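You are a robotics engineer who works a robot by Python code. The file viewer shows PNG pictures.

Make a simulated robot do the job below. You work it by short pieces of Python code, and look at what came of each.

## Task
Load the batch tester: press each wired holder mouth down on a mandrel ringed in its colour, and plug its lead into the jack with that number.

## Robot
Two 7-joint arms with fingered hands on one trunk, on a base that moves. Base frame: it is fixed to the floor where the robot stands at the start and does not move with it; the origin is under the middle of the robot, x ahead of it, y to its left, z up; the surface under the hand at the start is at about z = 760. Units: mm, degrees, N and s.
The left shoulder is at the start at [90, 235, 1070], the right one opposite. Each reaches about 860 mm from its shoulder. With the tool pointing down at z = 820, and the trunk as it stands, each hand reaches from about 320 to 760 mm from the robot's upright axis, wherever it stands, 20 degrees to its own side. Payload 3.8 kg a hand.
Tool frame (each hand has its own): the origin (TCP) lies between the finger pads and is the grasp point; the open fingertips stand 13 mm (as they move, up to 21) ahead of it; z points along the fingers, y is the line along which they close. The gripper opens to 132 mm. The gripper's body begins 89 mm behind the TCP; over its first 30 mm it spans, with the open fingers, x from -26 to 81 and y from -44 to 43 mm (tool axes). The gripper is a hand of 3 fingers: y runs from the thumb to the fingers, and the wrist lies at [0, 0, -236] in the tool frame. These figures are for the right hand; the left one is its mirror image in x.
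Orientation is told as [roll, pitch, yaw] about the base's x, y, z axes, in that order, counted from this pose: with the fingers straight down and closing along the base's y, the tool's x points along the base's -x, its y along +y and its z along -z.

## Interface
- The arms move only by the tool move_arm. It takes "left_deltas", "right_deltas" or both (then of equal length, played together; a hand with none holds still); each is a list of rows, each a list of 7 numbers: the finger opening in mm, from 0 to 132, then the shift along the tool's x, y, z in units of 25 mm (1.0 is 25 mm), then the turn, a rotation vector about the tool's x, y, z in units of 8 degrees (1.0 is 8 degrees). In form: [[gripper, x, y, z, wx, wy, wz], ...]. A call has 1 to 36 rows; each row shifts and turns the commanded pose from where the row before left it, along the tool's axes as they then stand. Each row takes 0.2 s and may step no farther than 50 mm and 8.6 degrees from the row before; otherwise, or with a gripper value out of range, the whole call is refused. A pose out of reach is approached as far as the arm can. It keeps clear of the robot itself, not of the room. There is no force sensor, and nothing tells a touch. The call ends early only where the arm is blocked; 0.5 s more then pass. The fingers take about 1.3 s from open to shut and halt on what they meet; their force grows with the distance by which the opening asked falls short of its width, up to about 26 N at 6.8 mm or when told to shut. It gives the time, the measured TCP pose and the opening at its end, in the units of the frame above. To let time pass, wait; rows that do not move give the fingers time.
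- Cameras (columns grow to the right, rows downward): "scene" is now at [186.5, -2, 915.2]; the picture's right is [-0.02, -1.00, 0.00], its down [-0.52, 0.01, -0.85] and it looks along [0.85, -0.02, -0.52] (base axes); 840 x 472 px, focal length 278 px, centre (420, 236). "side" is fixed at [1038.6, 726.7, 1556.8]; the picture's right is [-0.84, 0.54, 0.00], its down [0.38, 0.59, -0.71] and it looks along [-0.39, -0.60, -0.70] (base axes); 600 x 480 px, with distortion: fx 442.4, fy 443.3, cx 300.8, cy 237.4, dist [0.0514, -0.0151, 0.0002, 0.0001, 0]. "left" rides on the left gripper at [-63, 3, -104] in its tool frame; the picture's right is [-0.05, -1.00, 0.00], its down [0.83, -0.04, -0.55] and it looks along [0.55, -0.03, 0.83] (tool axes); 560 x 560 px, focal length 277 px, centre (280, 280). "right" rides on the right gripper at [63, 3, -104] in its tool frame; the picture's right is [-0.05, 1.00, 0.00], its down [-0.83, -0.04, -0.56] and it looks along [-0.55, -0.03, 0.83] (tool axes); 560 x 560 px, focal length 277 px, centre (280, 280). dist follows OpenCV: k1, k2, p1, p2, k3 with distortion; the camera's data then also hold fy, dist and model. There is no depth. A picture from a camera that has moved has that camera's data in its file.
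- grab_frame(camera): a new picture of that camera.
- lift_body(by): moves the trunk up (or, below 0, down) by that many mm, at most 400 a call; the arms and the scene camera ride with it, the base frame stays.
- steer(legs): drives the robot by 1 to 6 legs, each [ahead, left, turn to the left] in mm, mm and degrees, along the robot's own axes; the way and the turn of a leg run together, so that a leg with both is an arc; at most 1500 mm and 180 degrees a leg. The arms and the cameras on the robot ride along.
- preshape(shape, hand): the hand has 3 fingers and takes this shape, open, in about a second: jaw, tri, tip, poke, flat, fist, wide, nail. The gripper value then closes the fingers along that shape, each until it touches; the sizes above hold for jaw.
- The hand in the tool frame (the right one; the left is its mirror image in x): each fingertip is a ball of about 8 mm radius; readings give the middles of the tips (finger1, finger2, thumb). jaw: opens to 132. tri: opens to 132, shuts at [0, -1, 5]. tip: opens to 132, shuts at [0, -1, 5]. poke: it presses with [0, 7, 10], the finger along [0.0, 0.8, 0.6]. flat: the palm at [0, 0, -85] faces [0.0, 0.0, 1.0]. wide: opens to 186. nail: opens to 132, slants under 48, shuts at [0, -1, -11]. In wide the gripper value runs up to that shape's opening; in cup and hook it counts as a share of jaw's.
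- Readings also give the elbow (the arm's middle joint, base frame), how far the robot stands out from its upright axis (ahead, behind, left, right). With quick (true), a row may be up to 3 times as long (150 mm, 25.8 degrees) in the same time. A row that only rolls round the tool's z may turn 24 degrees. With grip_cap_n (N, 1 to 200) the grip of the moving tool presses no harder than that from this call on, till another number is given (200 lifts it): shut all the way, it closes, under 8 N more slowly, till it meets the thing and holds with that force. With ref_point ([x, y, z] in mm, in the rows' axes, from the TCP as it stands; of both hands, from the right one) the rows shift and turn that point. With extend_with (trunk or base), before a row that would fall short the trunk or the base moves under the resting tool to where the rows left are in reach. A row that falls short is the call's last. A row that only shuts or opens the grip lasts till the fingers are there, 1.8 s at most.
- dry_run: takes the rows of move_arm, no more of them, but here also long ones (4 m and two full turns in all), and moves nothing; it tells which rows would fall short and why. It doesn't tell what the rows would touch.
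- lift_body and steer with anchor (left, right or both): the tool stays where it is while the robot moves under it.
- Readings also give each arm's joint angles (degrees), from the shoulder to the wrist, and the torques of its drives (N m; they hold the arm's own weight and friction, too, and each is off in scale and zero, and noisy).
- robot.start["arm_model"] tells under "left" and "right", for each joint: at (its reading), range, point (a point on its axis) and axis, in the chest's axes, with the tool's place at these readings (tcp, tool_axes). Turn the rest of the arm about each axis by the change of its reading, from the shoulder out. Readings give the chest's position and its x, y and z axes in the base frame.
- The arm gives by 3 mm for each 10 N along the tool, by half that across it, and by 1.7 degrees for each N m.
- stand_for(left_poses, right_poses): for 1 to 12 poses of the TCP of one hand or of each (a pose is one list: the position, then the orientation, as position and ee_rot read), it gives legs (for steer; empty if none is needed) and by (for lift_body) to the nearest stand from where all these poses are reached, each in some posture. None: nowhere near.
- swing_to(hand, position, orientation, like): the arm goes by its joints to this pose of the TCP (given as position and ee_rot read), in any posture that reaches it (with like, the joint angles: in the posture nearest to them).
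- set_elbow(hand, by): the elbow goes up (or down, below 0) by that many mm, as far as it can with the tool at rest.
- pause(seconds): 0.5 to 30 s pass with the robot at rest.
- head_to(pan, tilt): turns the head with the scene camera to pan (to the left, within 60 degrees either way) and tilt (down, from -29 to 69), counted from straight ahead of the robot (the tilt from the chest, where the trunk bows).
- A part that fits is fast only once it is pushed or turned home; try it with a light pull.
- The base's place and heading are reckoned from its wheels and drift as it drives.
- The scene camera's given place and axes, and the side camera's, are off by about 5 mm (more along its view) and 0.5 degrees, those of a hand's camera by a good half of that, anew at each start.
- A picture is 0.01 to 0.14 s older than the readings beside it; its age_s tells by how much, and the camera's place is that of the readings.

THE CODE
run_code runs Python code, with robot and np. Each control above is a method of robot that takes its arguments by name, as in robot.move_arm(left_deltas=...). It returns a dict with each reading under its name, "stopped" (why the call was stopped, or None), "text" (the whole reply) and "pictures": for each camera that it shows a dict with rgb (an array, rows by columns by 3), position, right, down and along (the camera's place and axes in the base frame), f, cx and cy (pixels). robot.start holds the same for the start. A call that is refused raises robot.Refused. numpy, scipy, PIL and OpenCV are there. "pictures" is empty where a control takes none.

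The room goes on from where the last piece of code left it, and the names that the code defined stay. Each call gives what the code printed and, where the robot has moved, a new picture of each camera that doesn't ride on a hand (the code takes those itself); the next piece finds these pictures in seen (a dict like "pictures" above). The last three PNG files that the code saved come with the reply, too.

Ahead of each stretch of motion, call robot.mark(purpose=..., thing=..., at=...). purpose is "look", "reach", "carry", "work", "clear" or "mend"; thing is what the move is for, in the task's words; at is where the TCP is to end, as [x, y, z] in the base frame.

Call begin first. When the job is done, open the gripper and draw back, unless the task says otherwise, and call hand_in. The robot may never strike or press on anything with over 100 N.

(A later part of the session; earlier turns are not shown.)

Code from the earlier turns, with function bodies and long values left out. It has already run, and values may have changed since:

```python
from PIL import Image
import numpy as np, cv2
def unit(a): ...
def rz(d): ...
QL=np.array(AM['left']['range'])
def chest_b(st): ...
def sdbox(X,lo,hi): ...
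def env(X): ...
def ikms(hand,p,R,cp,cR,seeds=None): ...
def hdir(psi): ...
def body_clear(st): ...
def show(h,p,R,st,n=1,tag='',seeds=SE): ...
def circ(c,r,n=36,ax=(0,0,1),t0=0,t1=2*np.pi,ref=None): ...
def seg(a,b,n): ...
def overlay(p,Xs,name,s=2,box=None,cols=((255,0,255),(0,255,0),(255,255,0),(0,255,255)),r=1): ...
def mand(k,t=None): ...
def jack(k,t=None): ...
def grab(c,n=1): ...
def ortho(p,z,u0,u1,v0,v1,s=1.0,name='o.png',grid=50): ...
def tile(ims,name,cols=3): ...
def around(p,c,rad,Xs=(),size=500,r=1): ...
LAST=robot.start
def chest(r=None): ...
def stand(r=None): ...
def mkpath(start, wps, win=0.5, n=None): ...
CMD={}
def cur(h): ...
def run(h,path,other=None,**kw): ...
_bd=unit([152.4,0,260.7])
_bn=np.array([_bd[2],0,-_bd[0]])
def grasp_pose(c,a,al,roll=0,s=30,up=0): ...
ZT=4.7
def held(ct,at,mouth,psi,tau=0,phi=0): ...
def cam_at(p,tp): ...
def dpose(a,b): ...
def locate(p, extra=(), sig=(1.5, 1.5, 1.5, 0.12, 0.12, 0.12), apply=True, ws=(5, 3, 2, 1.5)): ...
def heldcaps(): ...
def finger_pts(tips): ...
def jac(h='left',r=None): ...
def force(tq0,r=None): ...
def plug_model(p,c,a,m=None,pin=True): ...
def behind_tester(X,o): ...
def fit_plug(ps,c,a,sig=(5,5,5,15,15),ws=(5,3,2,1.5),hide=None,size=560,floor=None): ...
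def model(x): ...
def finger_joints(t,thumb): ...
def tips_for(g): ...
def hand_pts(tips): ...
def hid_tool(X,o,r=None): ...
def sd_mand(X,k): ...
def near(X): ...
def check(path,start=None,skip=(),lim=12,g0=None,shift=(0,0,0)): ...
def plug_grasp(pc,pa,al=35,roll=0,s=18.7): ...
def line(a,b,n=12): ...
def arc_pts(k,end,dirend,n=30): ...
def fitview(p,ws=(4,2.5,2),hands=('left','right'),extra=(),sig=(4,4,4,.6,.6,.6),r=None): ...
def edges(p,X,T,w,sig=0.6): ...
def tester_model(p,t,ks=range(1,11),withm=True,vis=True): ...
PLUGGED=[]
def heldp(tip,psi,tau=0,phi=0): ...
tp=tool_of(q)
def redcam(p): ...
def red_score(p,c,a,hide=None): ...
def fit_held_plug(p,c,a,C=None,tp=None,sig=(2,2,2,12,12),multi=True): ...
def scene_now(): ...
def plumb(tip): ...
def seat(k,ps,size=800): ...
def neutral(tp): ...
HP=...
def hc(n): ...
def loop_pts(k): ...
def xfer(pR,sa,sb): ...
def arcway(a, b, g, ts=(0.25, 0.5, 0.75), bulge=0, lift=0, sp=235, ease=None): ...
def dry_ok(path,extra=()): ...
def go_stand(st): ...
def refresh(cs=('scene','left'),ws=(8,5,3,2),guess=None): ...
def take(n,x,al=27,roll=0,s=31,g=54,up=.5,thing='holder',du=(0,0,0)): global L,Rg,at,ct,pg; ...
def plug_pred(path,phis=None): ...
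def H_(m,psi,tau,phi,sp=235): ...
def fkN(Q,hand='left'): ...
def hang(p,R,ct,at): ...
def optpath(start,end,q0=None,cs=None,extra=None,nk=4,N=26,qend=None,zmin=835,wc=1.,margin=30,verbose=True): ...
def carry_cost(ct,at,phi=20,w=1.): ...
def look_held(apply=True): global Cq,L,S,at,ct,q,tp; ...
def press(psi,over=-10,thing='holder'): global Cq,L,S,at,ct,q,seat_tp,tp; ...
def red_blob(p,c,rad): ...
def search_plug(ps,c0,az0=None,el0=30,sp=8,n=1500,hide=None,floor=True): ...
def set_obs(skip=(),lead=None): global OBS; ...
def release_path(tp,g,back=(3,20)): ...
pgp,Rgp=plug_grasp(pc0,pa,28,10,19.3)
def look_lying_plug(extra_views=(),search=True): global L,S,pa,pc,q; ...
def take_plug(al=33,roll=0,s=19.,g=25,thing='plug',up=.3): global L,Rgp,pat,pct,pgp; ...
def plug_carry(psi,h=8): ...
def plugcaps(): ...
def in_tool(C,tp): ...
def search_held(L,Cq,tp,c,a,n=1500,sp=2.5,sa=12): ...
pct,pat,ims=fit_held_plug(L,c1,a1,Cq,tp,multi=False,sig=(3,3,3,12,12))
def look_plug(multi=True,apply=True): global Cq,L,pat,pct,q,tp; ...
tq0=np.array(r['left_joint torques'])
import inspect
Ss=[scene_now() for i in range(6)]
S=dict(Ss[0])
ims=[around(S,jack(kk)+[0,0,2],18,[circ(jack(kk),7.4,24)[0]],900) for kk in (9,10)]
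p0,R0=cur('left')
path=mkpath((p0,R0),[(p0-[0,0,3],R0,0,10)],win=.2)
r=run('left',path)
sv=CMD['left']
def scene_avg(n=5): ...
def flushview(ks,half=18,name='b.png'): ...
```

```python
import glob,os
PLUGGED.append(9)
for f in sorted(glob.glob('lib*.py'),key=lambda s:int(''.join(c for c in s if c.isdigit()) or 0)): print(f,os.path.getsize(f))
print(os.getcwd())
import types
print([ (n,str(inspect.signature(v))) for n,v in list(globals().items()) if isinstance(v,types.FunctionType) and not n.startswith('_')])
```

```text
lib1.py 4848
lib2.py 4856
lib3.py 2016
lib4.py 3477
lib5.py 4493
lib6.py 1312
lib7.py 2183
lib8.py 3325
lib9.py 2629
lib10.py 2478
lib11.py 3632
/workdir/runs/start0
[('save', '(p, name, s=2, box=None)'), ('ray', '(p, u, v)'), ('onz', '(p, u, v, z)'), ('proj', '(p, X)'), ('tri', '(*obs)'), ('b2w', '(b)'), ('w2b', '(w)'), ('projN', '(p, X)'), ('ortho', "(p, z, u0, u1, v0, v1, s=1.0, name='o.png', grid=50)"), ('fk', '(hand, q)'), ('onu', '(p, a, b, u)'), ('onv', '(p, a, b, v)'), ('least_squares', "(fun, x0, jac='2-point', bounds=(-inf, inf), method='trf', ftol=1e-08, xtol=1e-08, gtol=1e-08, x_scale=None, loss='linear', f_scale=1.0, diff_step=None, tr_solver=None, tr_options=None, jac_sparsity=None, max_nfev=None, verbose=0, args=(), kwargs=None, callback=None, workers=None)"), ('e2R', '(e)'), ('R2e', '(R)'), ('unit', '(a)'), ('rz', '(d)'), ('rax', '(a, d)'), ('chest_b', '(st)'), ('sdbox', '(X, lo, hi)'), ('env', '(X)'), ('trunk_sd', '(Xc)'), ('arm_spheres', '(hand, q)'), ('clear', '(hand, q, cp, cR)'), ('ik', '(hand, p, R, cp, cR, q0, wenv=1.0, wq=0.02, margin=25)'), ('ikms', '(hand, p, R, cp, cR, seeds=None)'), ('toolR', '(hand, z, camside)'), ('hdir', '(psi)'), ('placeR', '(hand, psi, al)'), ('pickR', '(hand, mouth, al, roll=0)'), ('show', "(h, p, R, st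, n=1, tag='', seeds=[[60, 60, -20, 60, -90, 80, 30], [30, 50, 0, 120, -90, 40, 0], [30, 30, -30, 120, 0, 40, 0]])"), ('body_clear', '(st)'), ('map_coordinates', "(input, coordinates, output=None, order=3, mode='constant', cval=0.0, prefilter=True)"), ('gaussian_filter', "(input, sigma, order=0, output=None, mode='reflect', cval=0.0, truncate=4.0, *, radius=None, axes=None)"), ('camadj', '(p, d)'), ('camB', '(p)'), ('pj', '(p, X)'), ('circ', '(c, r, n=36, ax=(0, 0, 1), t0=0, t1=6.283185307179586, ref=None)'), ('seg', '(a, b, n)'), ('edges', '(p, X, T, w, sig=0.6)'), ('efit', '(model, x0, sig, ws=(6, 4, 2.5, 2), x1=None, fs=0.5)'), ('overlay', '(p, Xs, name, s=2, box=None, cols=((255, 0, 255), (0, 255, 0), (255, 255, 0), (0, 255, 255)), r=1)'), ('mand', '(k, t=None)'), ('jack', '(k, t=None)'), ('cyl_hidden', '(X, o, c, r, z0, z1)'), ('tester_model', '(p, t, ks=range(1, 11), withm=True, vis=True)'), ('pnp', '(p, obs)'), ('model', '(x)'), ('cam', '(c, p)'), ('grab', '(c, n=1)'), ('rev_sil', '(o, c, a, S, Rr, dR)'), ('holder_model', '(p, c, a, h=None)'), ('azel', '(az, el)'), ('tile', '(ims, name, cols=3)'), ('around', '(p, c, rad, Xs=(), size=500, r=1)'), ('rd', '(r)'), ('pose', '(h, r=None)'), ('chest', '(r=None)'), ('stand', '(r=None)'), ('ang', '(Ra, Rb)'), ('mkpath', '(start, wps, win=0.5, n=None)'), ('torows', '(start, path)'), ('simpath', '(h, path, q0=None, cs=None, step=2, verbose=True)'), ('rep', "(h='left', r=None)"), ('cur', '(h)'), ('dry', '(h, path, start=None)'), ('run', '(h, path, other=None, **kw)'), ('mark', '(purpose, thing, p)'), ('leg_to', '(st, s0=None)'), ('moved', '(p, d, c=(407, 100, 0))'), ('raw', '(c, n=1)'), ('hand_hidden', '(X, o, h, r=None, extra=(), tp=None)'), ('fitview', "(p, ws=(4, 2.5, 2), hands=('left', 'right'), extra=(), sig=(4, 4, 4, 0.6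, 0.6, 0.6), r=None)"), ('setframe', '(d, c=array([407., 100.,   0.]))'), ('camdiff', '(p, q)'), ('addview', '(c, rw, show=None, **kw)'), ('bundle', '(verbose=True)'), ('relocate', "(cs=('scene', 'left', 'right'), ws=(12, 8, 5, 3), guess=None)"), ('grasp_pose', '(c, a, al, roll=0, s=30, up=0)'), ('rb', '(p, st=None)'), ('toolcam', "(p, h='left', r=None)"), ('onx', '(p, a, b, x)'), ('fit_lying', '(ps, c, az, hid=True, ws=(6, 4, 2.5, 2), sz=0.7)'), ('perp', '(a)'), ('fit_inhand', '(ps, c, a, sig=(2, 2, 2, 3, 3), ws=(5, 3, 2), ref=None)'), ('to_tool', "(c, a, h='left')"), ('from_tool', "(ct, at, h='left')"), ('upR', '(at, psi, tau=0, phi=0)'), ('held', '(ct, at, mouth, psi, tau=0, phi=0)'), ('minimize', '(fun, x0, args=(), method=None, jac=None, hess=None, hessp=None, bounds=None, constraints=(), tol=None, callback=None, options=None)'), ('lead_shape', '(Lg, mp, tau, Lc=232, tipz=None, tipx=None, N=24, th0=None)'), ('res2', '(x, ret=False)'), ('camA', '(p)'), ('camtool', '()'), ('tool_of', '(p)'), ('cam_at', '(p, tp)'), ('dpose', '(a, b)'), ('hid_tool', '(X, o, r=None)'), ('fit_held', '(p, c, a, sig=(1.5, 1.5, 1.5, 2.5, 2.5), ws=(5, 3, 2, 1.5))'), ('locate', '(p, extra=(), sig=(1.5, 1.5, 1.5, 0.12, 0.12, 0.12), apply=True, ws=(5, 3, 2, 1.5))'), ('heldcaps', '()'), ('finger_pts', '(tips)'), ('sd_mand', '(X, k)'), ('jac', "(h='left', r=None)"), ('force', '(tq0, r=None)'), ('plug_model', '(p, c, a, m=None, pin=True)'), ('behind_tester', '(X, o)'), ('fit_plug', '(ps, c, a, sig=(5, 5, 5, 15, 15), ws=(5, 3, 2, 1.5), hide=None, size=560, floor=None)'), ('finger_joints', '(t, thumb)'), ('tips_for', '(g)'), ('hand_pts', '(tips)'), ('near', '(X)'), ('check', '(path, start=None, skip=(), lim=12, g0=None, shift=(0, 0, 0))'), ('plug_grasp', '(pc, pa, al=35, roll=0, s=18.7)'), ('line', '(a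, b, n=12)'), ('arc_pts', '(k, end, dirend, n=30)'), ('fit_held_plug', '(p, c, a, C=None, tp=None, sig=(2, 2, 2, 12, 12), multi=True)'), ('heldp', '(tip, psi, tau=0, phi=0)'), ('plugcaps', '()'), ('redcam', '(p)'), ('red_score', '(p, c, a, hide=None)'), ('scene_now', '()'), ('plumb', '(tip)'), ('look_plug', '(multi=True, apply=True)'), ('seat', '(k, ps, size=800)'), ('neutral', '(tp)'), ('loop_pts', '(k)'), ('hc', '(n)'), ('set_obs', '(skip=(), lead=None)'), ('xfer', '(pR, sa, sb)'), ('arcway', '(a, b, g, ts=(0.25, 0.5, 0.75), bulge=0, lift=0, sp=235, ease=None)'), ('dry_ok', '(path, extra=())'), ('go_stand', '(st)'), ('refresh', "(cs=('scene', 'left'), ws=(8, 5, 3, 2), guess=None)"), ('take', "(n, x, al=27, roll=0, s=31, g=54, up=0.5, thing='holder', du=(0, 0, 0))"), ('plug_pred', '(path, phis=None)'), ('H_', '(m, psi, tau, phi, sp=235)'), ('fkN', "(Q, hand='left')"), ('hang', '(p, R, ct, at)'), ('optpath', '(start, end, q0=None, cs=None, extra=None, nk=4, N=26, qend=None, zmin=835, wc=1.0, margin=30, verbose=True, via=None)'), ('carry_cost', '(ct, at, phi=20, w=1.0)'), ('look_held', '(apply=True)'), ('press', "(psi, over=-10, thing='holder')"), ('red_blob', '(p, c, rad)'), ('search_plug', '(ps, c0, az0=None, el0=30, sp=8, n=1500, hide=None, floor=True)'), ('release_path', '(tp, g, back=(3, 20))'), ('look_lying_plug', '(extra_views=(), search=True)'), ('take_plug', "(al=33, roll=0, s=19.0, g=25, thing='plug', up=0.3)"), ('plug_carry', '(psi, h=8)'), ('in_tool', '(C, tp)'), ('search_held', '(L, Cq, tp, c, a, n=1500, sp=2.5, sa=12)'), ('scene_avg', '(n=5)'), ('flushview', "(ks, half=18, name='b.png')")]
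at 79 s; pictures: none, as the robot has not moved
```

```python
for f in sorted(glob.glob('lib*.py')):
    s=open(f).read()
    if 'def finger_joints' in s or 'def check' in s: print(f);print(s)
print(ZT,HP)
S=grab('side',4)
tile([around(S,[990,230,779],260,[],1000),around(S,[1011,320,779],70,[seg([1048,250,759.5],[1048,400,759.5],16)[0]],1000)],'a.png')
```

```text
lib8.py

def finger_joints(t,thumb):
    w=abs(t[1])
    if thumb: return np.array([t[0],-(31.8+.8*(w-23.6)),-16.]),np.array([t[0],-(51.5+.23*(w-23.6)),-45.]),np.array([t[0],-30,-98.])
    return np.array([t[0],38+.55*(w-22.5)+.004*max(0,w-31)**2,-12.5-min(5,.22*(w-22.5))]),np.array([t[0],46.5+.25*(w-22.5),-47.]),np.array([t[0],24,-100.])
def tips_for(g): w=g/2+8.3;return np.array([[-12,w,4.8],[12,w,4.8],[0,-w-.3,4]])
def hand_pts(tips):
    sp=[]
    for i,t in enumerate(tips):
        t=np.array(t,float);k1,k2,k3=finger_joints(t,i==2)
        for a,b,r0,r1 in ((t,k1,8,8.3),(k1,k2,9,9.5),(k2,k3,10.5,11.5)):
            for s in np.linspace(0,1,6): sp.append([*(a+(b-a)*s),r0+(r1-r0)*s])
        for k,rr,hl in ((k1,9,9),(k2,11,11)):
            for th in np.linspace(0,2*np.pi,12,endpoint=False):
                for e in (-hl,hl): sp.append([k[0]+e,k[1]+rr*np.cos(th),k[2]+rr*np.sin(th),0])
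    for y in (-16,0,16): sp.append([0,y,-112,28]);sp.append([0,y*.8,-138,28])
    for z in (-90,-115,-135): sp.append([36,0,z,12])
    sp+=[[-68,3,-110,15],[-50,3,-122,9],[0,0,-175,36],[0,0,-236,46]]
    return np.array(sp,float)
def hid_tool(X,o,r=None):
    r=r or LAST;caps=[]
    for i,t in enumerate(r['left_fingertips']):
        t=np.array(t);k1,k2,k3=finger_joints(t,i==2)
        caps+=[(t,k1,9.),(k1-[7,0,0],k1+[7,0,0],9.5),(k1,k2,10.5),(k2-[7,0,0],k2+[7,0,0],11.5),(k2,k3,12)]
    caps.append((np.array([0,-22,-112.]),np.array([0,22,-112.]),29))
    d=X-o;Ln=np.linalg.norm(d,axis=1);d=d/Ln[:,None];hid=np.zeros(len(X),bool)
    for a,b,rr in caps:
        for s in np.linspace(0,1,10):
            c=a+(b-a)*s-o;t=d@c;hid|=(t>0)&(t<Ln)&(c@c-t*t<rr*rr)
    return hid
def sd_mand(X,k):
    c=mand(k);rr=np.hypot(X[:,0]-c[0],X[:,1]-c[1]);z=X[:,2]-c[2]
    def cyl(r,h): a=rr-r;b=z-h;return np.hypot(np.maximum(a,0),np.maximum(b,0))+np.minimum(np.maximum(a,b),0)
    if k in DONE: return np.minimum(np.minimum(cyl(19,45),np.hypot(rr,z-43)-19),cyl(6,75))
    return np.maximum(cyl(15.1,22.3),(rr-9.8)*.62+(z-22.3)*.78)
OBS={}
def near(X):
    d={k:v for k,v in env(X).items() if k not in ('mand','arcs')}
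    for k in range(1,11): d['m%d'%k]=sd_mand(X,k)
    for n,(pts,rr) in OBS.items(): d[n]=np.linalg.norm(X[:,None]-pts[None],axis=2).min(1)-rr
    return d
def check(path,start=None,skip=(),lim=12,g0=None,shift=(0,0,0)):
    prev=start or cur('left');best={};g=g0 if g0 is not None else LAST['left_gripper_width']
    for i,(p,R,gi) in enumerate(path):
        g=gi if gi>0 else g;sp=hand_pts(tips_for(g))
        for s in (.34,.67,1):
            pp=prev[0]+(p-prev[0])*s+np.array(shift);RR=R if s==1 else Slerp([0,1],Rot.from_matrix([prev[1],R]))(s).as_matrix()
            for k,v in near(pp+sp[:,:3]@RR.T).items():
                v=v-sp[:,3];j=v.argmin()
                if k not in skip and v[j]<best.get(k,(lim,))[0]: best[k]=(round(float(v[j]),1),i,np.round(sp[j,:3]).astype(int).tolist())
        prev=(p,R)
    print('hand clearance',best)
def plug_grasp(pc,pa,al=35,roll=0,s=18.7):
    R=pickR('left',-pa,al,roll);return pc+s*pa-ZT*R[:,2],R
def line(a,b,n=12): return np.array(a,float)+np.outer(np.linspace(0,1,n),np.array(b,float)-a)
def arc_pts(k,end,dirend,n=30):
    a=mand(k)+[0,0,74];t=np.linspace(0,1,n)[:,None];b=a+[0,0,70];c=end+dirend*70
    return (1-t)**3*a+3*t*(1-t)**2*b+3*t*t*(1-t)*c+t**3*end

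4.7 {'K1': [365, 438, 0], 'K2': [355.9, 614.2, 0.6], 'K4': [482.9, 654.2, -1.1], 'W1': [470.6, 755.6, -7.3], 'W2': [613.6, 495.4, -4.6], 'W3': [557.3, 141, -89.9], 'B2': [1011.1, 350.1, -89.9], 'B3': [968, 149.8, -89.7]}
at 79 s; pictures: a.png
```

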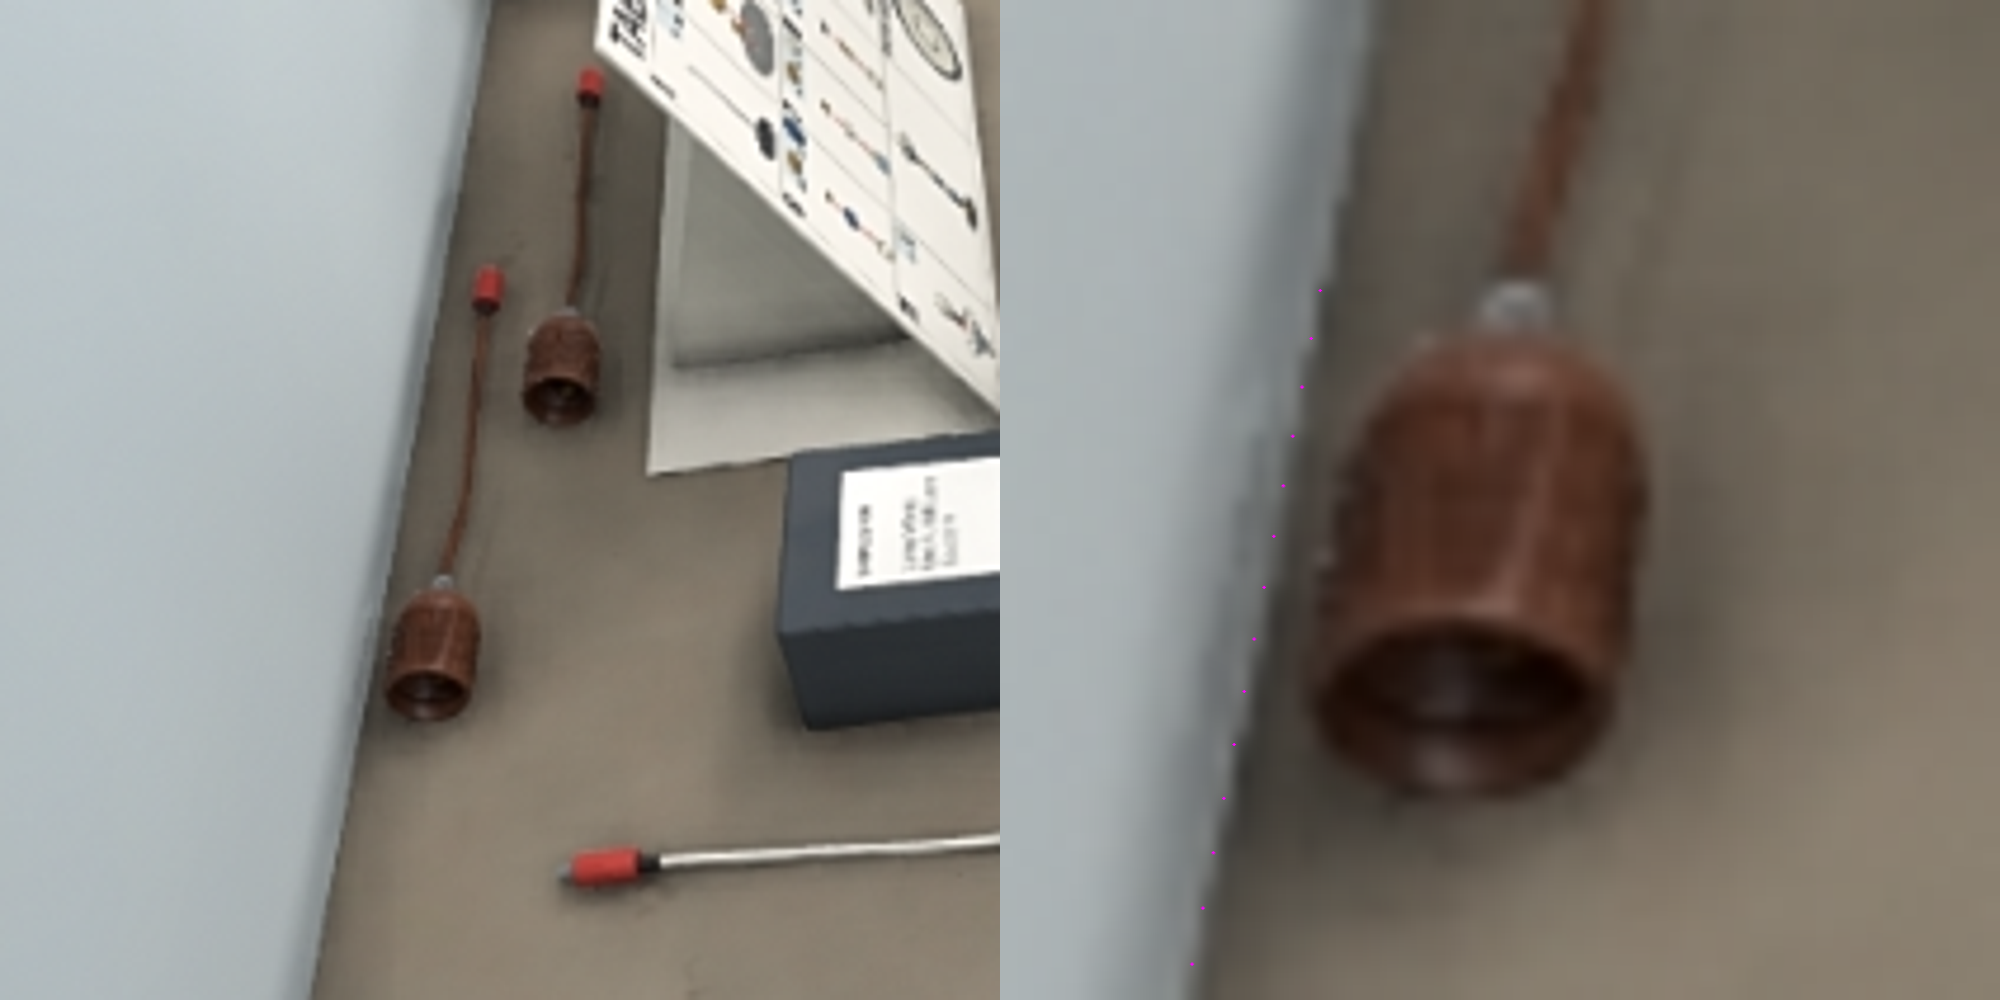

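```python
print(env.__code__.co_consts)
print(body_clear(stand()),chest()[0])
c,a=hc('B2')
for al in (5,12,18,24):
  for roll in (-10,-22):
    p,R=grasp_pose(c,a,al,roll,33,0)
    show('left',p,R,stand(),1,'al %d roll %d y%s'%(al,roll,np.round(R[:,1],1)),[[110,60,-60,50,-90,70,0],[100,70,-30,50,-90,80,30],[100,70,-80,50,-90,70,-60]])
    sp=hand_pts(tips_for(40));X=p+sp[:,:3]@R.T;print('     wall',round((1048-X[:,0]-sp[:,3]).min(),1),'table',round((X[:,2]-sp[:,3]-759.5).min(),1))
```

```text
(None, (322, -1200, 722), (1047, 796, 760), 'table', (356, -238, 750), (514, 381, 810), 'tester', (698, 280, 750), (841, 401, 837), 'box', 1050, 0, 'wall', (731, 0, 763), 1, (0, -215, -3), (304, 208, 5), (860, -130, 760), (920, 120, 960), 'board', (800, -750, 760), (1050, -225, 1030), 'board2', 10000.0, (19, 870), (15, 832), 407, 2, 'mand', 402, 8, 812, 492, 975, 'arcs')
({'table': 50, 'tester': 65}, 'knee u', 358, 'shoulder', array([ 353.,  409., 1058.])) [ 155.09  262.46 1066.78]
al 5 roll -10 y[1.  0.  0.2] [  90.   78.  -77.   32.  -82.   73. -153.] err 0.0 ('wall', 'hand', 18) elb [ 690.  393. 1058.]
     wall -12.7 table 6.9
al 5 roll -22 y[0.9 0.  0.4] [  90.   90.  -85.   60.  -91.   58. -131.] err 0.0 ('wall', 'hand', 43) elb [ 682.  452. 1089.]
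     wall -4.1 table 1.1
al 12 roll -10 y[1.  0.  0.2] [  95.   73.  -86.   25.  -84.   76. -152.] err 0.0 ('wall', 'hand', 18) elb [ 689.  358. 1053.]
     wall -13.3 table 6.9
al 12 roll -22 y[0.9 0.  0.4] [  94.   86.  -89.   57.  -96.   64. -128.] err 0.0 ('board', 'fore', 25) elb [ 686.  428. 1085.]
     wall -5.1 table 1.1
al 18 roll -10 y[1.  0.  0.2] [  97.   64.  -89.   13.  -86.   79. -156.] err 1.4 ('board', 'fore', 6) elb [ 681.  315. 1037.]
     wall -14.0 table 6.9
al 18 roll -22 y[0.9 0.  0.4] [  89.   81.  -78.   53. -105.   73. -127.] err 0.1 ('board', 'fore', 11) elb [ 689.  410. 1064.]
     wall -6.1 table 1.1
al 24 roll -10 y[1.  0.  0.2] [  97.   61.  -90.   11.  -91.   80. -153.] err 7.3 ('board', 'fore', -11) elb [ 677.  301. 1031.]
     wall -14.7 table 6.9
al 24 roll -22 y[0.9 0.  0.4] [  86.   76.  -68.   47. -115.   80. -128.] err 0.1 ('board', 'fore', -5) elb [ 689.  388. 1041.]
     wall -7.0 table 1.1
at 79 s; pictures: none, as the robot has not moved
```

```python
def inhand(al,s=33,up=0):
    c,a=hc('B2');p,R=grasp_pose(c,a,al,0,s,up);return R.T@(c-p),R.T@a
set_obs()
def clr(p,R,g,skip=()):
    sp=hand_pts(tips_for(g));X=p+sp[:,:3]@R.T;out={}
    for kk,v in near(X).items():
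        v=v-sp[:,3]
        if v.min()<14 and kk not in skip: out[kk]=(round(float(v.min()),1),np.round(sp[v.argmin(),:3]).astype(int).tolist())
    return out
for al in (10,14,18):
    c_,a_=inhand(al,34)
    for psi in (-30,-45,-58,-70):
        p,R=held(c_,a_,mand(8)+[0,0,2],psi)
        print(al,psi,clr(p,R,45,('m8',)))
        show('left',p,R,stand(),1,'     ',[[110,45,-85,105,-125,70,0],[90,45,-60,120,-125,70,0]])
```

```text
10 -30 {'m7': (-3.7, [21, 52, -14]), 'm9': (10.1, [0, -31, 4])}
      [ 148.  -10. -127.  105. -109.  101.   78.] err 0.0 ('trunk', 'upper', 27) elb [ 329.   68. 1156.]
10 -45 {'tester': (13.7, [36, 0, -90]), 'm7': (-1.9, [23, 49, -36])}
      [ 148.   -6. -130.  117. -125.  102.   83.] err 0.0 ('trunk', 'fore', 16) elb [ 348.   68. 1165.]
10 -58 {'tester': (4.5, [36, 0, -90]), 'm7': (-0.9, [23, 39, -42])}
      [ 146.   -2. -135.  126. -143.  103.   84.] err 0.0 ('trunk', 'fore', 13) elb [ 375.   68. 1166.]
10 -70 {'tester': (4.4, [36, 0, -90]), 'm6': (8.0, [0, 16, -112]), 'm7': (4.6, [23, 38, -47])}
      [ 149.   -4. -145.  131. -156.  101.   91.] err 0.1 ('mand', 'hand', 3) elb [ 361.   71. 1175.]
14 -30 {'m7': (-2.1, [21, 52, -14]), 'm9': (10.1, [0, -31, 4])}
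      [ 148.   -6. -124.  107. -110.  100.   76.] err 0.0 ('trunk', 'upper', 38) elb [ 347.   68. 1165.]
14 -45 {'m7': (0.3, [21, 43, -23])}
      [ 147.   -1. -127.  119. -127.  101.   79.] err 0.0 ('trunk', 'fore', 16) elb [ 375.   70. 1171.]
14 -58 {'tester': (11.5, [36, 0, -90]), 'm7': (2.6, [23, 39, -42])}
      [ 146.    3. -132.  128. -144.  101.   79.] err 0.0 ('trunk', 'fore', 12) elb [ 399.   73. 1175.]
14 -70 {'tester': (11.4, [36, 0, -90]), 'm7': (7.5, [23, 38, -47])}
      [ 151.   -0. -142.  133. -158.   97.   87.] err 0.1 ('mand', 'hand', 9) elb [ 379.   76. 1191.]
18 -30 {'m7': (-1.4, [21, 50, -10]), 'm9': (10.1, [0, -31, 4])}
      [ 146.   -2. -121.  108. -112.  100.   74.] err 0.0 ('trunk', 'fore', 42) elb [ 371.   69. 1169.]
18 -45 {'m7': (1.7, [12, 44, -21])}
      [ 145.    4. -123.  121. -129.  100.   74.] err 0.0 ('trunk', 'fore', 17) elb [ 402.   73. 1174.]
18 -58 {'m7': (5.1, [23, 43, -37])}
      [ 142.   10. -127.  129. -147.  100.   71.] err 0.0 ('trunk', 'fore', 13) elb [ 441.   80. 1173.]
18 -70 {'m7': (10.6, [23, 38, -47])}
      [ 151.    5. -140.  134. -159.   92.   83.] err 0.1 ('mand', 'hand', 17) elb [ 399.   84. 1206.]
at 79 s; pictures: none, as the robot has not moved
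```

```python
im=overlay(S,[],None,8,(120,130,200,260));Image.fromarray(im).save('a.png');print(im.shape)
ortho(S,761,760,1080,-300,460,1.6,'b.png')
```

```text
(1040, 640, 3)
at 79 s; pictures: a.png, b.png
```

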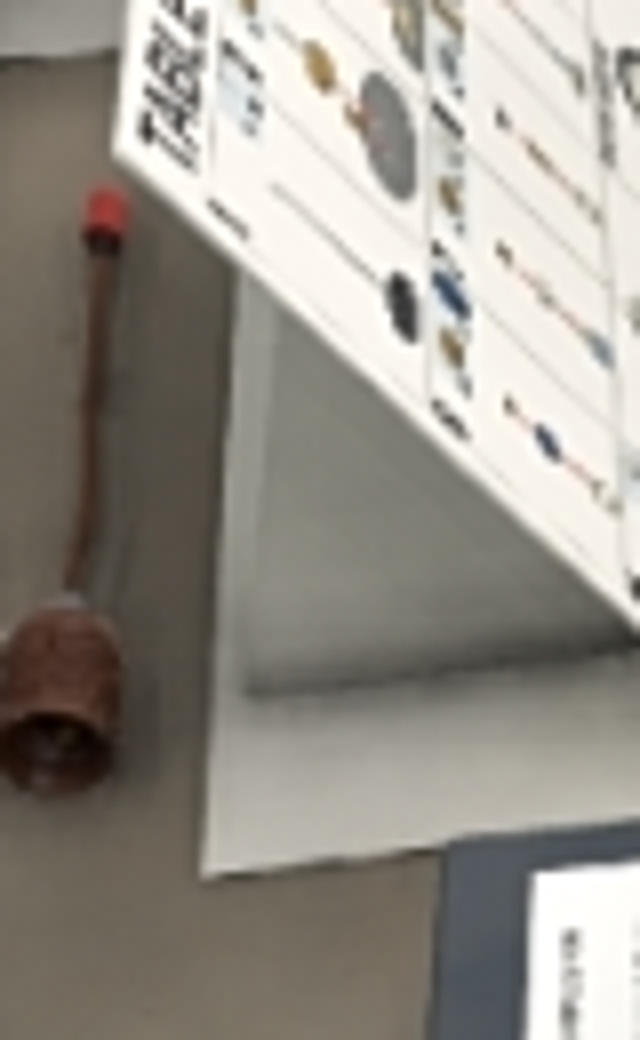

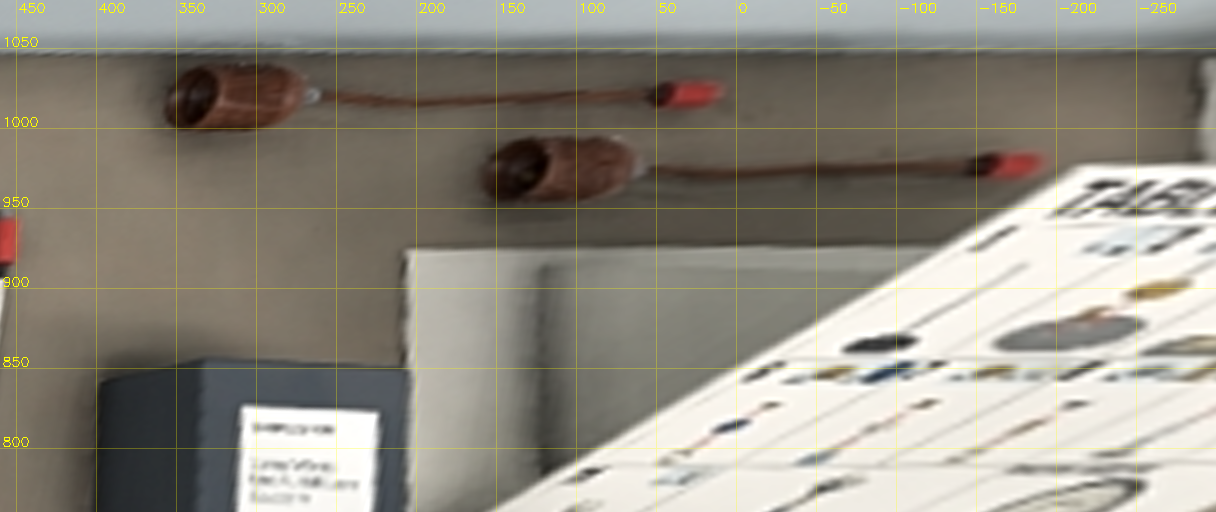

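```python
_env0=env if '_env0' not in globals() else _env0
_wn=unit([203,0,64])
def env(X):
    d=_env0(X);Y=X-np.array([731,0,763]);Yb=np.stack([Y@_bd,Y[:,1],Y@_bn],1)
    a=(X-np.array([914,0,762]))@_wn;b=np.abs(X[:,1]+3)-127;c=-Yb[:,2]
    D=np.stack([a,b,c],1);wed=np.linalg.norm(np.maximum(D,0),axis=1)+np.minimum(D.max(1),0)
    d['board']=np.minimum(np.minimum(sdbox(Yb,[0,-215,-3],[304,208,5]),wed),sdbox(X,[731,-215,750],[926,208,763]))
    d['wall']=1048-X[:,0]
    return d
print(QL.tolist())
c,a=hc('B3');set_obs(skip=('B3',))
SD=[[110,60,-60,50,-90,70,0],[100,70,-30,50,-90,80,30],[100,70,-80,50,-90,70,-60],[90,80,-80,50,-90,60,-130]]
for al in (-35,-45,-55):
  for roll in (-5,-15):
    p,R=grasp_pose(c,a,al,roll,28,2)
    print(al,roll,clr(p,R,52));show('left',p,R,stand(),1,'    ',SD)
for al in (-45,):
  for u_,v_,roll in ((660,200,-15),(660,200,0),(660,150,-15),(660,150,0)):
    p,R=grasp_pose(np.array([u_,v_,778.7]),a,al,roll,28,2)
    print(u_,v_,roll,clr(p,R,52));show('left',p,R,stand(),2,'    ',SD+[[110,54,-85,112,-122,51,-62]])
```

```text
[[-66.0, 170.0], [-23.0, 147.0], [-147.0, 147.0], [2.0, 144.0], [-164.0, 164.0], [-115.0, 115.0], [-172.0, 172.0]]
-35 -5 {'table': (8.8, [12, 34, 5]), 'board': (9.1, [0, -35, 4])}
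     [  78.   74.  -51.   39.  -62.   61. -158.] err 0.0 ('board', 'fore', 33) elb [ 686.  395. 1019.]
-35 -15 {'table': (4.3, [0, -35, 4]), 'board': (4.6, [0, -35, 4])}
     [  75.   82.  -59.   57.  -61.   44. -153.] err 0.0 ('board', 'fore', 24) elb [ 685.  436. 1039.]
-45 -5 {'table': (7.2, [12, 34, 5]), 'board': (9.0, [0, -35, 4])}
     [  67.   70.  -29.   38.  -65.   63. -165.] err 0.1 ('wall', 'hand', 46) elb [679. 409. 986.]
-45 -15 {'table': (4.2, [0, -35, 4]), 'board': (4.6, [0, -35, 4])}
     [  56.   72.  -19.   54.  -74.   52. -162.] err 0.1 ('board', 'cam', 50) elb [670. 449. 970.]
-55 -5 {'table': (5.8, [12, 34, 5]), 'board': (8.9, [0, -35, 4])}
     [  94.   74. -122.   34. -149.  -59.  -21.] err 0.0 ('wall', 'hand', 45) elb [ 689.  379. 1041.]
-55 -15 {'table': (4.1, [0, -35, 4]), 'board': (4.6, [0, -35, 4])}
     [  98.   80. -122.   49. -146.  -46.  -37.] err 0.0 ('table', 'hand', 48) elb [ 689.  403. 1069.]
660 200 -15 {'table': (4.2, [0, -35, 4])}
     [  -3.  126.  -18.  135.  -39.  -25. -151.] err 0.0 ('box', 'hand', 28) elb [ 630.  494. 1203.]
     [  -2.  125.  -18.  135.  -37.  -24. -154.] err 0.0 ('box', 'hand', 28) elb [ 630.  499. 1200.]
660 200 0 {'table': (4.1, [12, 34, 5])}
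     [  81.  115.  -93.  130.  -80.    3. -110.] err 0.0 ('box', 'hand', 12) elb [ 624.  559. 1154.]
     [  42.  116.  -55.  129. -134.   -1.  -53.] err 0.0 ('box', 'hand', 12) elb [ 626.  547. 1166.]
660 150 -15 {'table': (4.2, [0, -35, 4])}
     [  19.   99.  -19.  133. -149.   28.  -52.] err 0.0 ('box', 'hand', 55) elb [ 641.  558. 1079.]
     [  17.   97.  -16.  133. -147.   29.  -54.] err 0.0 ('box', 'hand', 55) elb [ 639.  562. 1073.]
660 150 0 {'table': (4.1, [12, 34, 5])}
     [  93.  107. -100.  128. -121.    9.  -65.] err 0.0 ('box', 'hand', 43) elb [ 647.  529. 1134.]
     [  82.  107.  -88.  128. -119.    9.  -67.] err 0.0 ('box', 'hand', 43) elb [ 647.  531. 1131.]
at 79 s; pictures: none, as the robot has not moved
```

```python
PG9=(pgp.copy(),Rgp.copy());c_=pct.copy()
pa42=unit([-np.cos(np.radians(42)),0,-np.sin(np.radians(42))]);pc42=np.array([0,0,4.7])-18.7*pa42
def keyposes(kk,al=27,psi=-58,s=31):
    c_,a_=inhand(al,s);d=np.array([0,60.*(9-kk),0])
    return [('place%d'%kk,held(c_,a_,mand(kk)+[0,0,2],psi)),('pg%d'%kk,(PG9[0]+d,PG9[1])),('ins%d'%kk,held(pc42,pa42,jack(kk),-102))]
def pickpose(n,al=27,roll=0): return (n,grasp_pose(*hc(n),al,roll,31,.5))
def rate(st,poses,seeds=([110,45,-85,105,-125,70,0],[70,50,-40,80,-90,70,-60])):
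    cp,cR=chest_b(st);out=[]
    for n,(p,R) in poses:
        q_,e,c,cost=ikms('left',p,R,cp,cR,list(seeds))[0];m=np.minimum(q_-QL[:,0],QL[:,1]-q_)
        out.append('%s e%.0f q%d:%.0f %s%d'%(n,e,m.argmin()+1,m.min(),c[0][:5],c[2])+(' q6=%.0f'%q_[5] if abs(q_[5])<20 else ''))
    print(st,body_clear(st));print('    ',' | '.join(out))
P1=keyposes(8,15,-68,36)+[pickpose('W3',27,15)]+keyposes(7)
for st in ((30,-40,-10),(50,0,-20),(70,50,-30),(40,-80,-20),(20,-100,0),(80,0,-30)): rate(st,P1)
```

```text
(30, -40, -10) ({'table': 160, 'tester': 175}, 'knee u', 215, 'shoulder', array([ 129.,  189., 1058.]))
     place8 e6 q4:0 mand9 | pg8 e0 q6:16 teste56 | ins8 e0 q4:29 mand25 | W3 e0 q6:15 teste52 | place7 e47 q4:0 mand-2 | pg7 e0 q6:15 teste56 | ins7 e0 q4:28 mand31
(50, 0, -20) ({'table': 140, 'tester': 153}, 'knee u', 256, 'shoulder', array([ 188.,  209., 1058.]))
     place8 e33 q4:0 mand-18 | pg8 e0 q6:16 teste56 | ins8 e0 q4:19 mand30 | W3 e0 q6:15 teste52 | place7 e79 q4:0 mand-38 | pg7 e0 q6:15 teste56 | ins7 e0 q4:17 mand34
(70, 50, -30) ({'table': 117, 'tester': 131}, 'knee u', 290, 'shoulder', array([ 242.,  231., 1058.]))
     place8 e47 q4:0 trunk-34 | pg8 e0 q6:15 teste56 | ins8 e0 q4:11 teste25 | W3 e0 q6:15 teste52 | place7 e93 q4:0 trunk-65 | pg7 e0 q6:15 teste56 | ins7 e0 q4:7 teste47
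(40, -80, -20) ({'table': 150, 'tester': 163}, 'knee u', 246, 'shoulder', array([ 178.,  129., 1058.]))
     place8 e32 q4:0 mand-17 | pg8 e0 q6:15 teste56 | ins8 e0 q4:19 mand25 | W3 e0 q6:15 teste52 | place7 e61 q4:0 mand-10 q6=1 | pg7 e0 q6:17 teste56 | ins7 e0 q4:20 mand47
(20, -100, 0) ({'table': 169, 'tester': 186}, 'knee u', 179, 'shoulder', array([  78.,  143., 1058.]))
     place8 e0 q4:5 mand15 | pg8 e0 q6:16 teste56 | ins8 e0 q7:35 teste32 | W3 e0 q6:15 teste52 | place7 e13 q4:0 mand30 | pg7 e0 q6:17 teste56 | ins7 e0 q7:29 teste39
(80, 0, -30) ({'table': 108, 'tester': 121}, 'knee u', 300, 'shoulder', array([ 252.,  181., 1058.]))
     place8 e59 q4:0 teste-31 | pg8 e0 q6:16 teste56 | ins8 e0 q4:6 mand25 | W3 e0 q6:15 teste52 | place7 e98 q4:0 teste-48 | pg7 e0 q6:16 teste56 | ins7 e0 q4:5 teste60
at 79 s; pictures: none, as the robot has not moved
```

```python
print(PG9[0],PG9[0]-236*PG9[1][:,2],PG9[1][:,2])
for n,(p,R) in P1: print(n,np.round(p),np.round(p-236*R[:,2]))
def st_for(sh,hd): d=rz(hd)@np.array([58,243,0.]);return (round(sh[0]-d[0]),round(sh[1]-d[1]),hd)
import time;t0=time.time()
for sh in ((20,60),(50,-60),(100,-100),(140,-140),(50,20),(100,-30)):
    rate(st_for(sh,-10),P1)
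print(time.time()-t0)
```

```text
[ 557.02 -143.41  779.04] [ 585.49 -170.8  1011.71] [-0.12  0.12 -0.99]
place8 [405. -74. 849.] [320. 137. 910.]
pg8 [557. -83. 779.] [ 585. -111. 1012.]
ins8 [482. -75. 831.] [518.  97. 989.]
W3 [558. 108. 783.] [613.   1. 986.]
place7 [404. -15. 845.] [293. 164. 952.]
pg7 [557. -23. 779.] [ 585.  -51. 1012.]
ins7 [482. -15. 831.] [518. 157. 989.]
(-79, -169, -10) ({'table': 260, 'tester': 279}, 'knee u', 106, 'shoulder', array([  20.,   60., 1058.]))
     place8 e0 q4:19 mand15 | pg8 e0 q7:17 teste56 | ins8 e0 q7:19 teste60 | W3 e0 q6:15 teste52 | place7 e0 q4:12 mand41 q6=-11 | pg7 e0 q7:14 teste56 | ins7 e0 q7:15 mand56
(-49, -289, -10) ({'table': 232, 'tester': 252}, 'knee u', 136, 'shoulder', array([  50.,  -60., 1058.]))
     place8 e0 q7:18 mand15 | pg8 e0 q7:15 teste56 | ins8 e0 q7:11 mand58 | W3 e0 q6:15 teste52 | place7 e0 q4:21 mand41 | pg7 e0 q7:8 teste56 | ins7 e0 q7:3 teste60
(1, -329, -10) ({'table': 186, 'tester': 211}, 'knee u', 186, 'shoulder', array([ 100., -100., 1058.]))
     place8 e0 q7:17 mand15 | pg8 e0 q7:18 teste56 | ins8 e0 q7:10 mand58 | W3 e0 q6:16 teste52 | place7 e0 q4:21 mand41 | pg7 e0 q7:11 teste56 | ins7 e0 q7:1 teste60
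(41, -369, -10) ({'table': 151, 'tester': 184}, 'knee u', 226, 'shoulder', array([ 140., -140., 1058.]))
     place8 e0 q7:17 mand15 | pg8 e0 q7:19 teste56 | ins8 e0 q7:7 teste60 | W3 e0 q6:17 teste52 | place7 e0 q7:20 mand41 | pg7 e0 q7:10 teste56 | ins7 e0 q7:0 mand58
(-49, -209, -10) ({'table': 232, 'tester': 250}, 'knee u', 136, 'shoulder', array([  50.,   20., 1058.]))
     place8 e0 q4:16 mand15 | pg8 e0 q6:19 teste56 | ins8 e0 q7:18 teste60 | W3 e0 q6:15 teste52 | place7 e0 q4:9 mand41 q6=-13 | pg7 e0 q7:17 teste56 | ins7 e0 q7:14 mand52
(1, -259, -10) ({'table': 186, 'tester': 204}, 'knee u', 186, 'shoulder', array([ 100.,  -30., 1058.]))
     place8 e0 q4:14 mand15 | pg8 e0 q6:19 teste56 | ins8 e0 q7:18 mand55 | W3 e0 q6:15 teste52 | place7 e0 q4:10 mand41 | pg7 e0 q7:20 teste56 | ins7 e0 q7:12 mand56
42.53416562080383
at 79 s; pictures: none, as the robot has not moved
```

```python
set_obs()
for al,s_ in ((15,36),(15,38),(27,31)):
    c_,a_=inhand(al,s_)
    for psi in (-70,-76,-82,-90,-100):
        print(al,s_,psi,clr(*held(c_,a_,mand(8)+[0,0,2],psi),45,('m8',)))
P1=[(n+'/%d'%psi,pp) for psi in (-75,-88) for n,pp in keyposes(8,15,psi,36)[:1]]+keyposes(8)[1:]+[pickpose('W3',27,15)]+keyposes(7,27,-88)
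for sh in ((60,150),(100,60),(100,200),(130,0)):
    rate(st_for(sh,-10),P1,([90,45,-85,125,-90,30,-60],))
```

```text
15 36 -70 {'m7': (9.9, [23, 38, -47])}
15 36 -76 {'m6': (6.7, [36, 0, -90]), 'm7': (13.6, [23, 38, -47])}
15 36 -82 {'m6': (1.4, [36, 0, -90])}
15 36 -90 {'m6': (-1.9, [36, 0, -90])}
15 36 -100 {'m6': (3.0, [36, 0, -90])}
15 38 -70 {'m7': (11.4, [23, 38, -47])}
15 38 -76 {'m6': (8.2, [36, 0, -90])}
15 38 -82 {'m6': (3.0, [36, 0, -90])}
15 38 -90 {'m6': (-0.4, [36, 0, -90])}
15 38 -100 {'m6': (4.6, [36, 0, -90])}
27 31 -70 {'tester': (13.7, [12, 31, 5])}
27 31 -76 {'tester': (13.7, [12, 31, 5])}
27 31 -82 {'tester': (13.7, [12, 31, 5])}
27 31 -90 {'tester': (13.7, [12, 31, 5]), 'm6': (10.7, [36, 0, -90])}
27 31 -100 {'tester': (13.7, [12, 31, 5])}
(-39, -79, -10) ({'table': 222, 'tester': 241}, 'knee u', 146, 'shoulder', array([  60.,  150., 1058.]))
     place8/-75 e0 q4:12 mand9 q6=-0 | place8/-88 e0 q7:18 mand6 | pg8 e0 q7:27 teste56 | ins8 e0 q7:26 teste60 | W3 e0 q6:16 teste52 | place7 e0 q7:18 mand25 | pg7 e0 q7:26 teste56 | ins7 e0 q7:19 teste60
(1, -169, -10) ({'table': 186, 'tester': 203}, 'knee u', 186, 'shoulder', array([ 100.,   60., 1058.]))
     place8/-75 e0 q4:9 mand9 | place8/-88 e0 q5:15 mand6 | pg8 e0 q7:33 teste56 | ins8 e0 q7:15 teste60 | W3 e0 q6:20 teste52 | place7 e0 q7:16 mand25 | pg7 e0 q7:28 teste56 | ins7 e0 q7:13 teste60
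(1, -29, -10) ({'table': 186, 'tester': 203}, 'knee u', 186, 'shoulder', array([ 100.,  200., 1058.]))
     place8/-75 e0 q4:6 mand9 | place8/-88 e0 q4:15 mand6 q6=16 | pg8 e0 q6:29 teste56 | ins8 e0 q4:36 teste60 | W3 e0 q6:18 teste52 | place7 e0 q4:11 mand25 | pg7 e0 q6:31 teste56 | ins7 e0 q7:29 teste60
(31, -229, -10) ({'table': 159, 'tester': 174}, 'knee u', 216, 'shoulder', array([ 130.,    0., 1058.]))
     place8/-75 e0 q4:9 mand9 | place8/-88 e0 q5:7 mand6 | pg8 e0 q7:33 teste56 | ins8 e0 q7:13 teste60 | W3 e0 q6:23 teste52 | place7 e18 q3:0 mand41 | pg7 e0 q7:27 teste56 | ins7 e0 q7:13 teste60
at 79 s; pictures: none, as the robot has not moved
```

```python
print(robot.start['text'][:2500])
print({k_:v for k_,v in LAST.items() if k_ not in ('text','pictures')})
P1=keyposes(8,15,-70,36)+[pickpose('W3',27,15)]+keyposes(7,27,-62)
for sh,hd in (((364,450),-70),((350,470),-60),((330,450),-70)):
    rate(st_for(sh,hd),P1,([110,45,-85,105,-125,70,0],[70,50,-40,80,-90,70,-60]))
```

```text
time: 0.0
left_position: [357.8, 333.9, 1072.6]
left_ee_rot: [-0.1, -0.1, 0.1]
left_gripper_width: 131.8
left_shape: jaw
left_fingertips: [[-12.1, 74.8, 4.4], [12.0, 73.7, 4.7], [0.2, -75.6, 3.3]]
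left_joint angles: [105.8, 102.1, -36.9, 117.7, -56.5, 115.2, -36.2]
left_joint torques: [6.35, 4.42, 5.15, -2.17, -0.04, 0.02, -0.08]
left_elbow: [182.5, 530.5, 1166.1]
right_position: [438.9, -20.9, 1008.3]
right_ee_rot: [0.0, 0.0, 0.0]
right_gripper_width: 131.8
right_shape: jaw
right_fingertips: [[12.0, 74.1, 5.1], [-11.8, 73.7, 4.2], [0.5, -75.4, 3.8]]
right_joint angles: [117.4, 40.0, -48.8, 100.2, 100.2, -115.2, -0.7]
right_joint torques: [16.56, 3.92, 5.1, 0.76, -0.02, -0.04, -0.21]
right_elbow: [407.4, -288.8, 1116.9]
trunk travel left (down, up): [-367.0, 114.0]
robot x, y, heading: [2.7, -4.1, 0.1]
stands out: [493.0, 280.0, 599.0, 353.0]
chest position: [42.9, 0.5, 1066.8]
chest axes: [[0.8868, 0.0, -0.4622], [0.0, 1.0, 0.0], [0.4622, 0.0, 0.8868]]
head pan, tilt: [-1.2, 31.4]
{'stopped': None, 'time': 79.1, 'left_position': [401.1, -306.2, 827.5], 'left_ee_rot': [18.2, -33.1, -144.5], 'left_gripper_width': 5.2, 'left_shape': 'jaw', 'left_fingertips': [[-11.8, 1.0, 1.2], [12.0, 15.9, 6.1], [0.7, -5.5, 1.2]], 'left_joint angles': [110.0, 54.0, -85.5, 112.3, -122.5, 51.2, -61.6], 'left_joint torques': [6.79, 3.62, 0.82, -0.24, 0.82, 0.69, -0.03], 'left_elbow': [704.5, -24.8, 1082.9], 'right_position': [-107.6, -242.8, 898.5], 'right_ee_rot': [0.0, 0.0, -106.0], 'right_gripper_width': 131.8, 'right_shape': 'jaw', 'right_fingertips': [[12.0, 74.1, 5.1], [-11.8, 73.7, 4.2], [0.5, -75.4, 3.8]], 'right_joint angles': [96.3, 129.6, -76.1, 123.7, 108.5, -77.0, -38.0], 'right_joint torques': [2.51, 5.18, 4.77, -0.7, 0.01, -0.04, -0.26], 'right_elbow': [-257.6, 11.6, 1192.5], "left joints allow a turn about the tool's z of": [180.0, -290.0], 'trunk travel left (down, up)': [-372.0, 110.0], 'robot x, y, heading': [234.7, 224.6, -71.0], 'stands out': [587.0, 280.0, 435.0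, 604.0], 'chest position': [245.9, 182.7, 1067.2], 'chest axes': [[0.2887, -0.8406, -0.4583], [0.9458, 0.3249, -0.0001], [0.149, -0.4335, 0.8888]], 'head pan, tilt': [-1.2, 31.4]}
(116, 421, -70) ({'table': 49, 'tester': 78}, 'knee u', 325, 'shoulder', array([ 364.,  450., 1058.]))
     place8 e0 q5:0 mand13 | pg8 e0 q6:17 teste56 | ins8 e0 q4:26 teste60 | W3 e0 q6:15 teste52 | place7 e0 q4:8 mand37 | pg7 e0 q6:20 teste56 | ins7 e0 q4:15 teste60
(111, 399, -60) ({'table': 59, 'tester': 84}, 'knee u', 333, 'shoulder', array([ 350.,  470., 1058.]))
     place8 e0 q5:1 mand13 | pg8 e0 q6:18 teste56 | ins8 e0 q4:31 box58 | W3 e0 q6:15 teste52 | place7 e0 q4:11 mand37 | pg7 e0 q6:17 teste56 | ins7 e0 q4:20 box51
(82, 421, -70) ({'table': 78, 'tester': 109}, 'knee u', 291, 'shoulder', array([ 330.,  450., 1058.]))
     place8 e9 q5:0 mand18 | pg8 e0 q6:17 teste56 | ins8 e0 q4:30 teste60 | W3 e0 q6:15 teste52 | place7 e0 q4:7 mand37 | pg7 e0 q6:18 teste56 | ins7 e0 q4:19 teste60
at 79 s; pictures: none, as the robot has not moved
```

```python
stA=st_for((360,468),-53);print(stA,body_clear(stA))
SB=[[90,85,-85,55,-96,64,-128]]
for st in (stand(),stA):
  for al,roll in ((15,-22),(15,-26),(19,-26)):
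    p,R=grasp_pose(*hc('B2'),al,roll,34,1);show('left',p,R,st,1,'B2 %d %d'%(al,roll),SB)
for psi in (-56,-62,-68):
    c_,a_=inhand(15,36);p,R=held(c_,a_,mand(8)+[0,0,2],psi);print(psi,clr(p,R,44,('m8',)),clr(p,R,38,('m8',)))
    for st in (stand(),stA): show('left',p,R,st,1,'     ',[[110,45,-85,105,-125,70,0]])
for al,roll in ((-35,0),(-35,-10),(-35,10)):
    p,R=grasp_pose(np.array([690,558,778.7]),hdir(-3),al,roll,28,2);show('left',p,R,stand(),2,'slot %d'%roll,[[77,78,-55,48,-62,52,-155],[70,100,-60,110,-90,30,-80]])
ortho(S,766,320,1080,380,820,1.8,'b.png')
```

```text
(131, 368, -53) ({'table': 47, 'tester': 64}, 'knee u', 358, 'shoulder', array([ 360.,  468., 1058.]))
B2 15 -22 [  92.   84.  -85.   55. -100.   68. -127.] err 0.0 ('board', 'fore', 16) elb [ 688.  418. 1076.]
B2 15 -26 [  93.   86.  -88.   61. -103.   65. -120.] err 0.0 ('board', 'fore', 9) elb [ 686.  429. 1083.]
B2 19 -26 [  86.   83.  -74.   58. -111.   73. -121.] err 0.1 ('board', 'fore', 1) elb [ 688.  421. 1061.]
B2 15 -22 [  94.   79.  -85.   49. -100.   71. -125.] err 0.0 ('board', 'fore', 16) elb [ 695.  432. 1068.]
B2 15 -26 [  93.   81.  -84.   56. -105.   69. -118.] err 0.0 ('board', 'fore', 9) elb [ 695.  446. 1071.]
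B2 19 -26 [  87.   77.  -70.   52. -115.   77. -120.] err 0.1 ('board', 'fore', 1) elb [ 694.  434. 1046.]
-56 {'m7': (4.4, [23, 43, -37])} {'m7': (4.4, [23, 42, -37])}
      [ 145.    4. -130.  127. -142.  101.   77.] err 0.0 ('trunk', 'fore', 11) elb [ 405.   74. 1177.]
      [ 136.   13. -124.  116. -149.   99.   60.] err 0.0 ('tester', 'hand', 30) elb [ 457.  135. 1147.]
-62 {'m7': (5.4, [23, 39, -42])} {'m7': (5.4, [23, 38, -42])}
      [ 146.    6. -133.  130. -150.  100.   77.] err 0.0 ('trunk', 'fore', 15) elb [ 415.   77. 1180.]
      [ 143.   10. -131.  120. -152.   92.   68.] err 0.0 ('mand', 'hand', 23) elb [ 435.  137. 1175.]
-68 {'m7': (8.6, [23, 37, -47])} {'m7': (8.1, [23, 37, -47])}
      [ 150.    3. -140.  133. -156.   96.   84.] err 0.1 ('mand', 'hand', 15) elb [ 392.   78. 1194.]
      [ 147.    8. -138.  122. -157.   88.   74.] err 0.1 ('mand', 'hand', 15) elb [ 417.  139. 1193.]
slot 0 [ 27. 140. -94. 137. -44. -37. -83.] err 0.0 ('table', 'hand', 81) elb [ 562.  526. 1274.]
slot 0 [  78.  147. -118.  134. -164.   24.   22.] err 22.2 ('table', 'hand', 79) elb [ 479.  633. 1239.]
slot -10 [  34.  140.  -92.  140.  -15.  -38. -114.] err 0.0 ('table', 'hand', 79) elb [ 556.  537. 1273.]
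slot -10 [  81.  147. -119.  139. -164.   37.   16.] err 6.3 ('table', 'hand', 80) elb [ 477.  639. 1231.]
slot 10 [  30.  138. -101.  132.  -66.  -40.  -61.] err 0.1 ('table', 'hand', 79) elb [ 563.  536. 1267.]
slot 10 [  28.  138. -100.  132.  -66.  -41.  -60.] err 0.0 ('table', 'hand', 79) elb [ 565.  534. 1267.]
at 79 s; pictures: b.png
```

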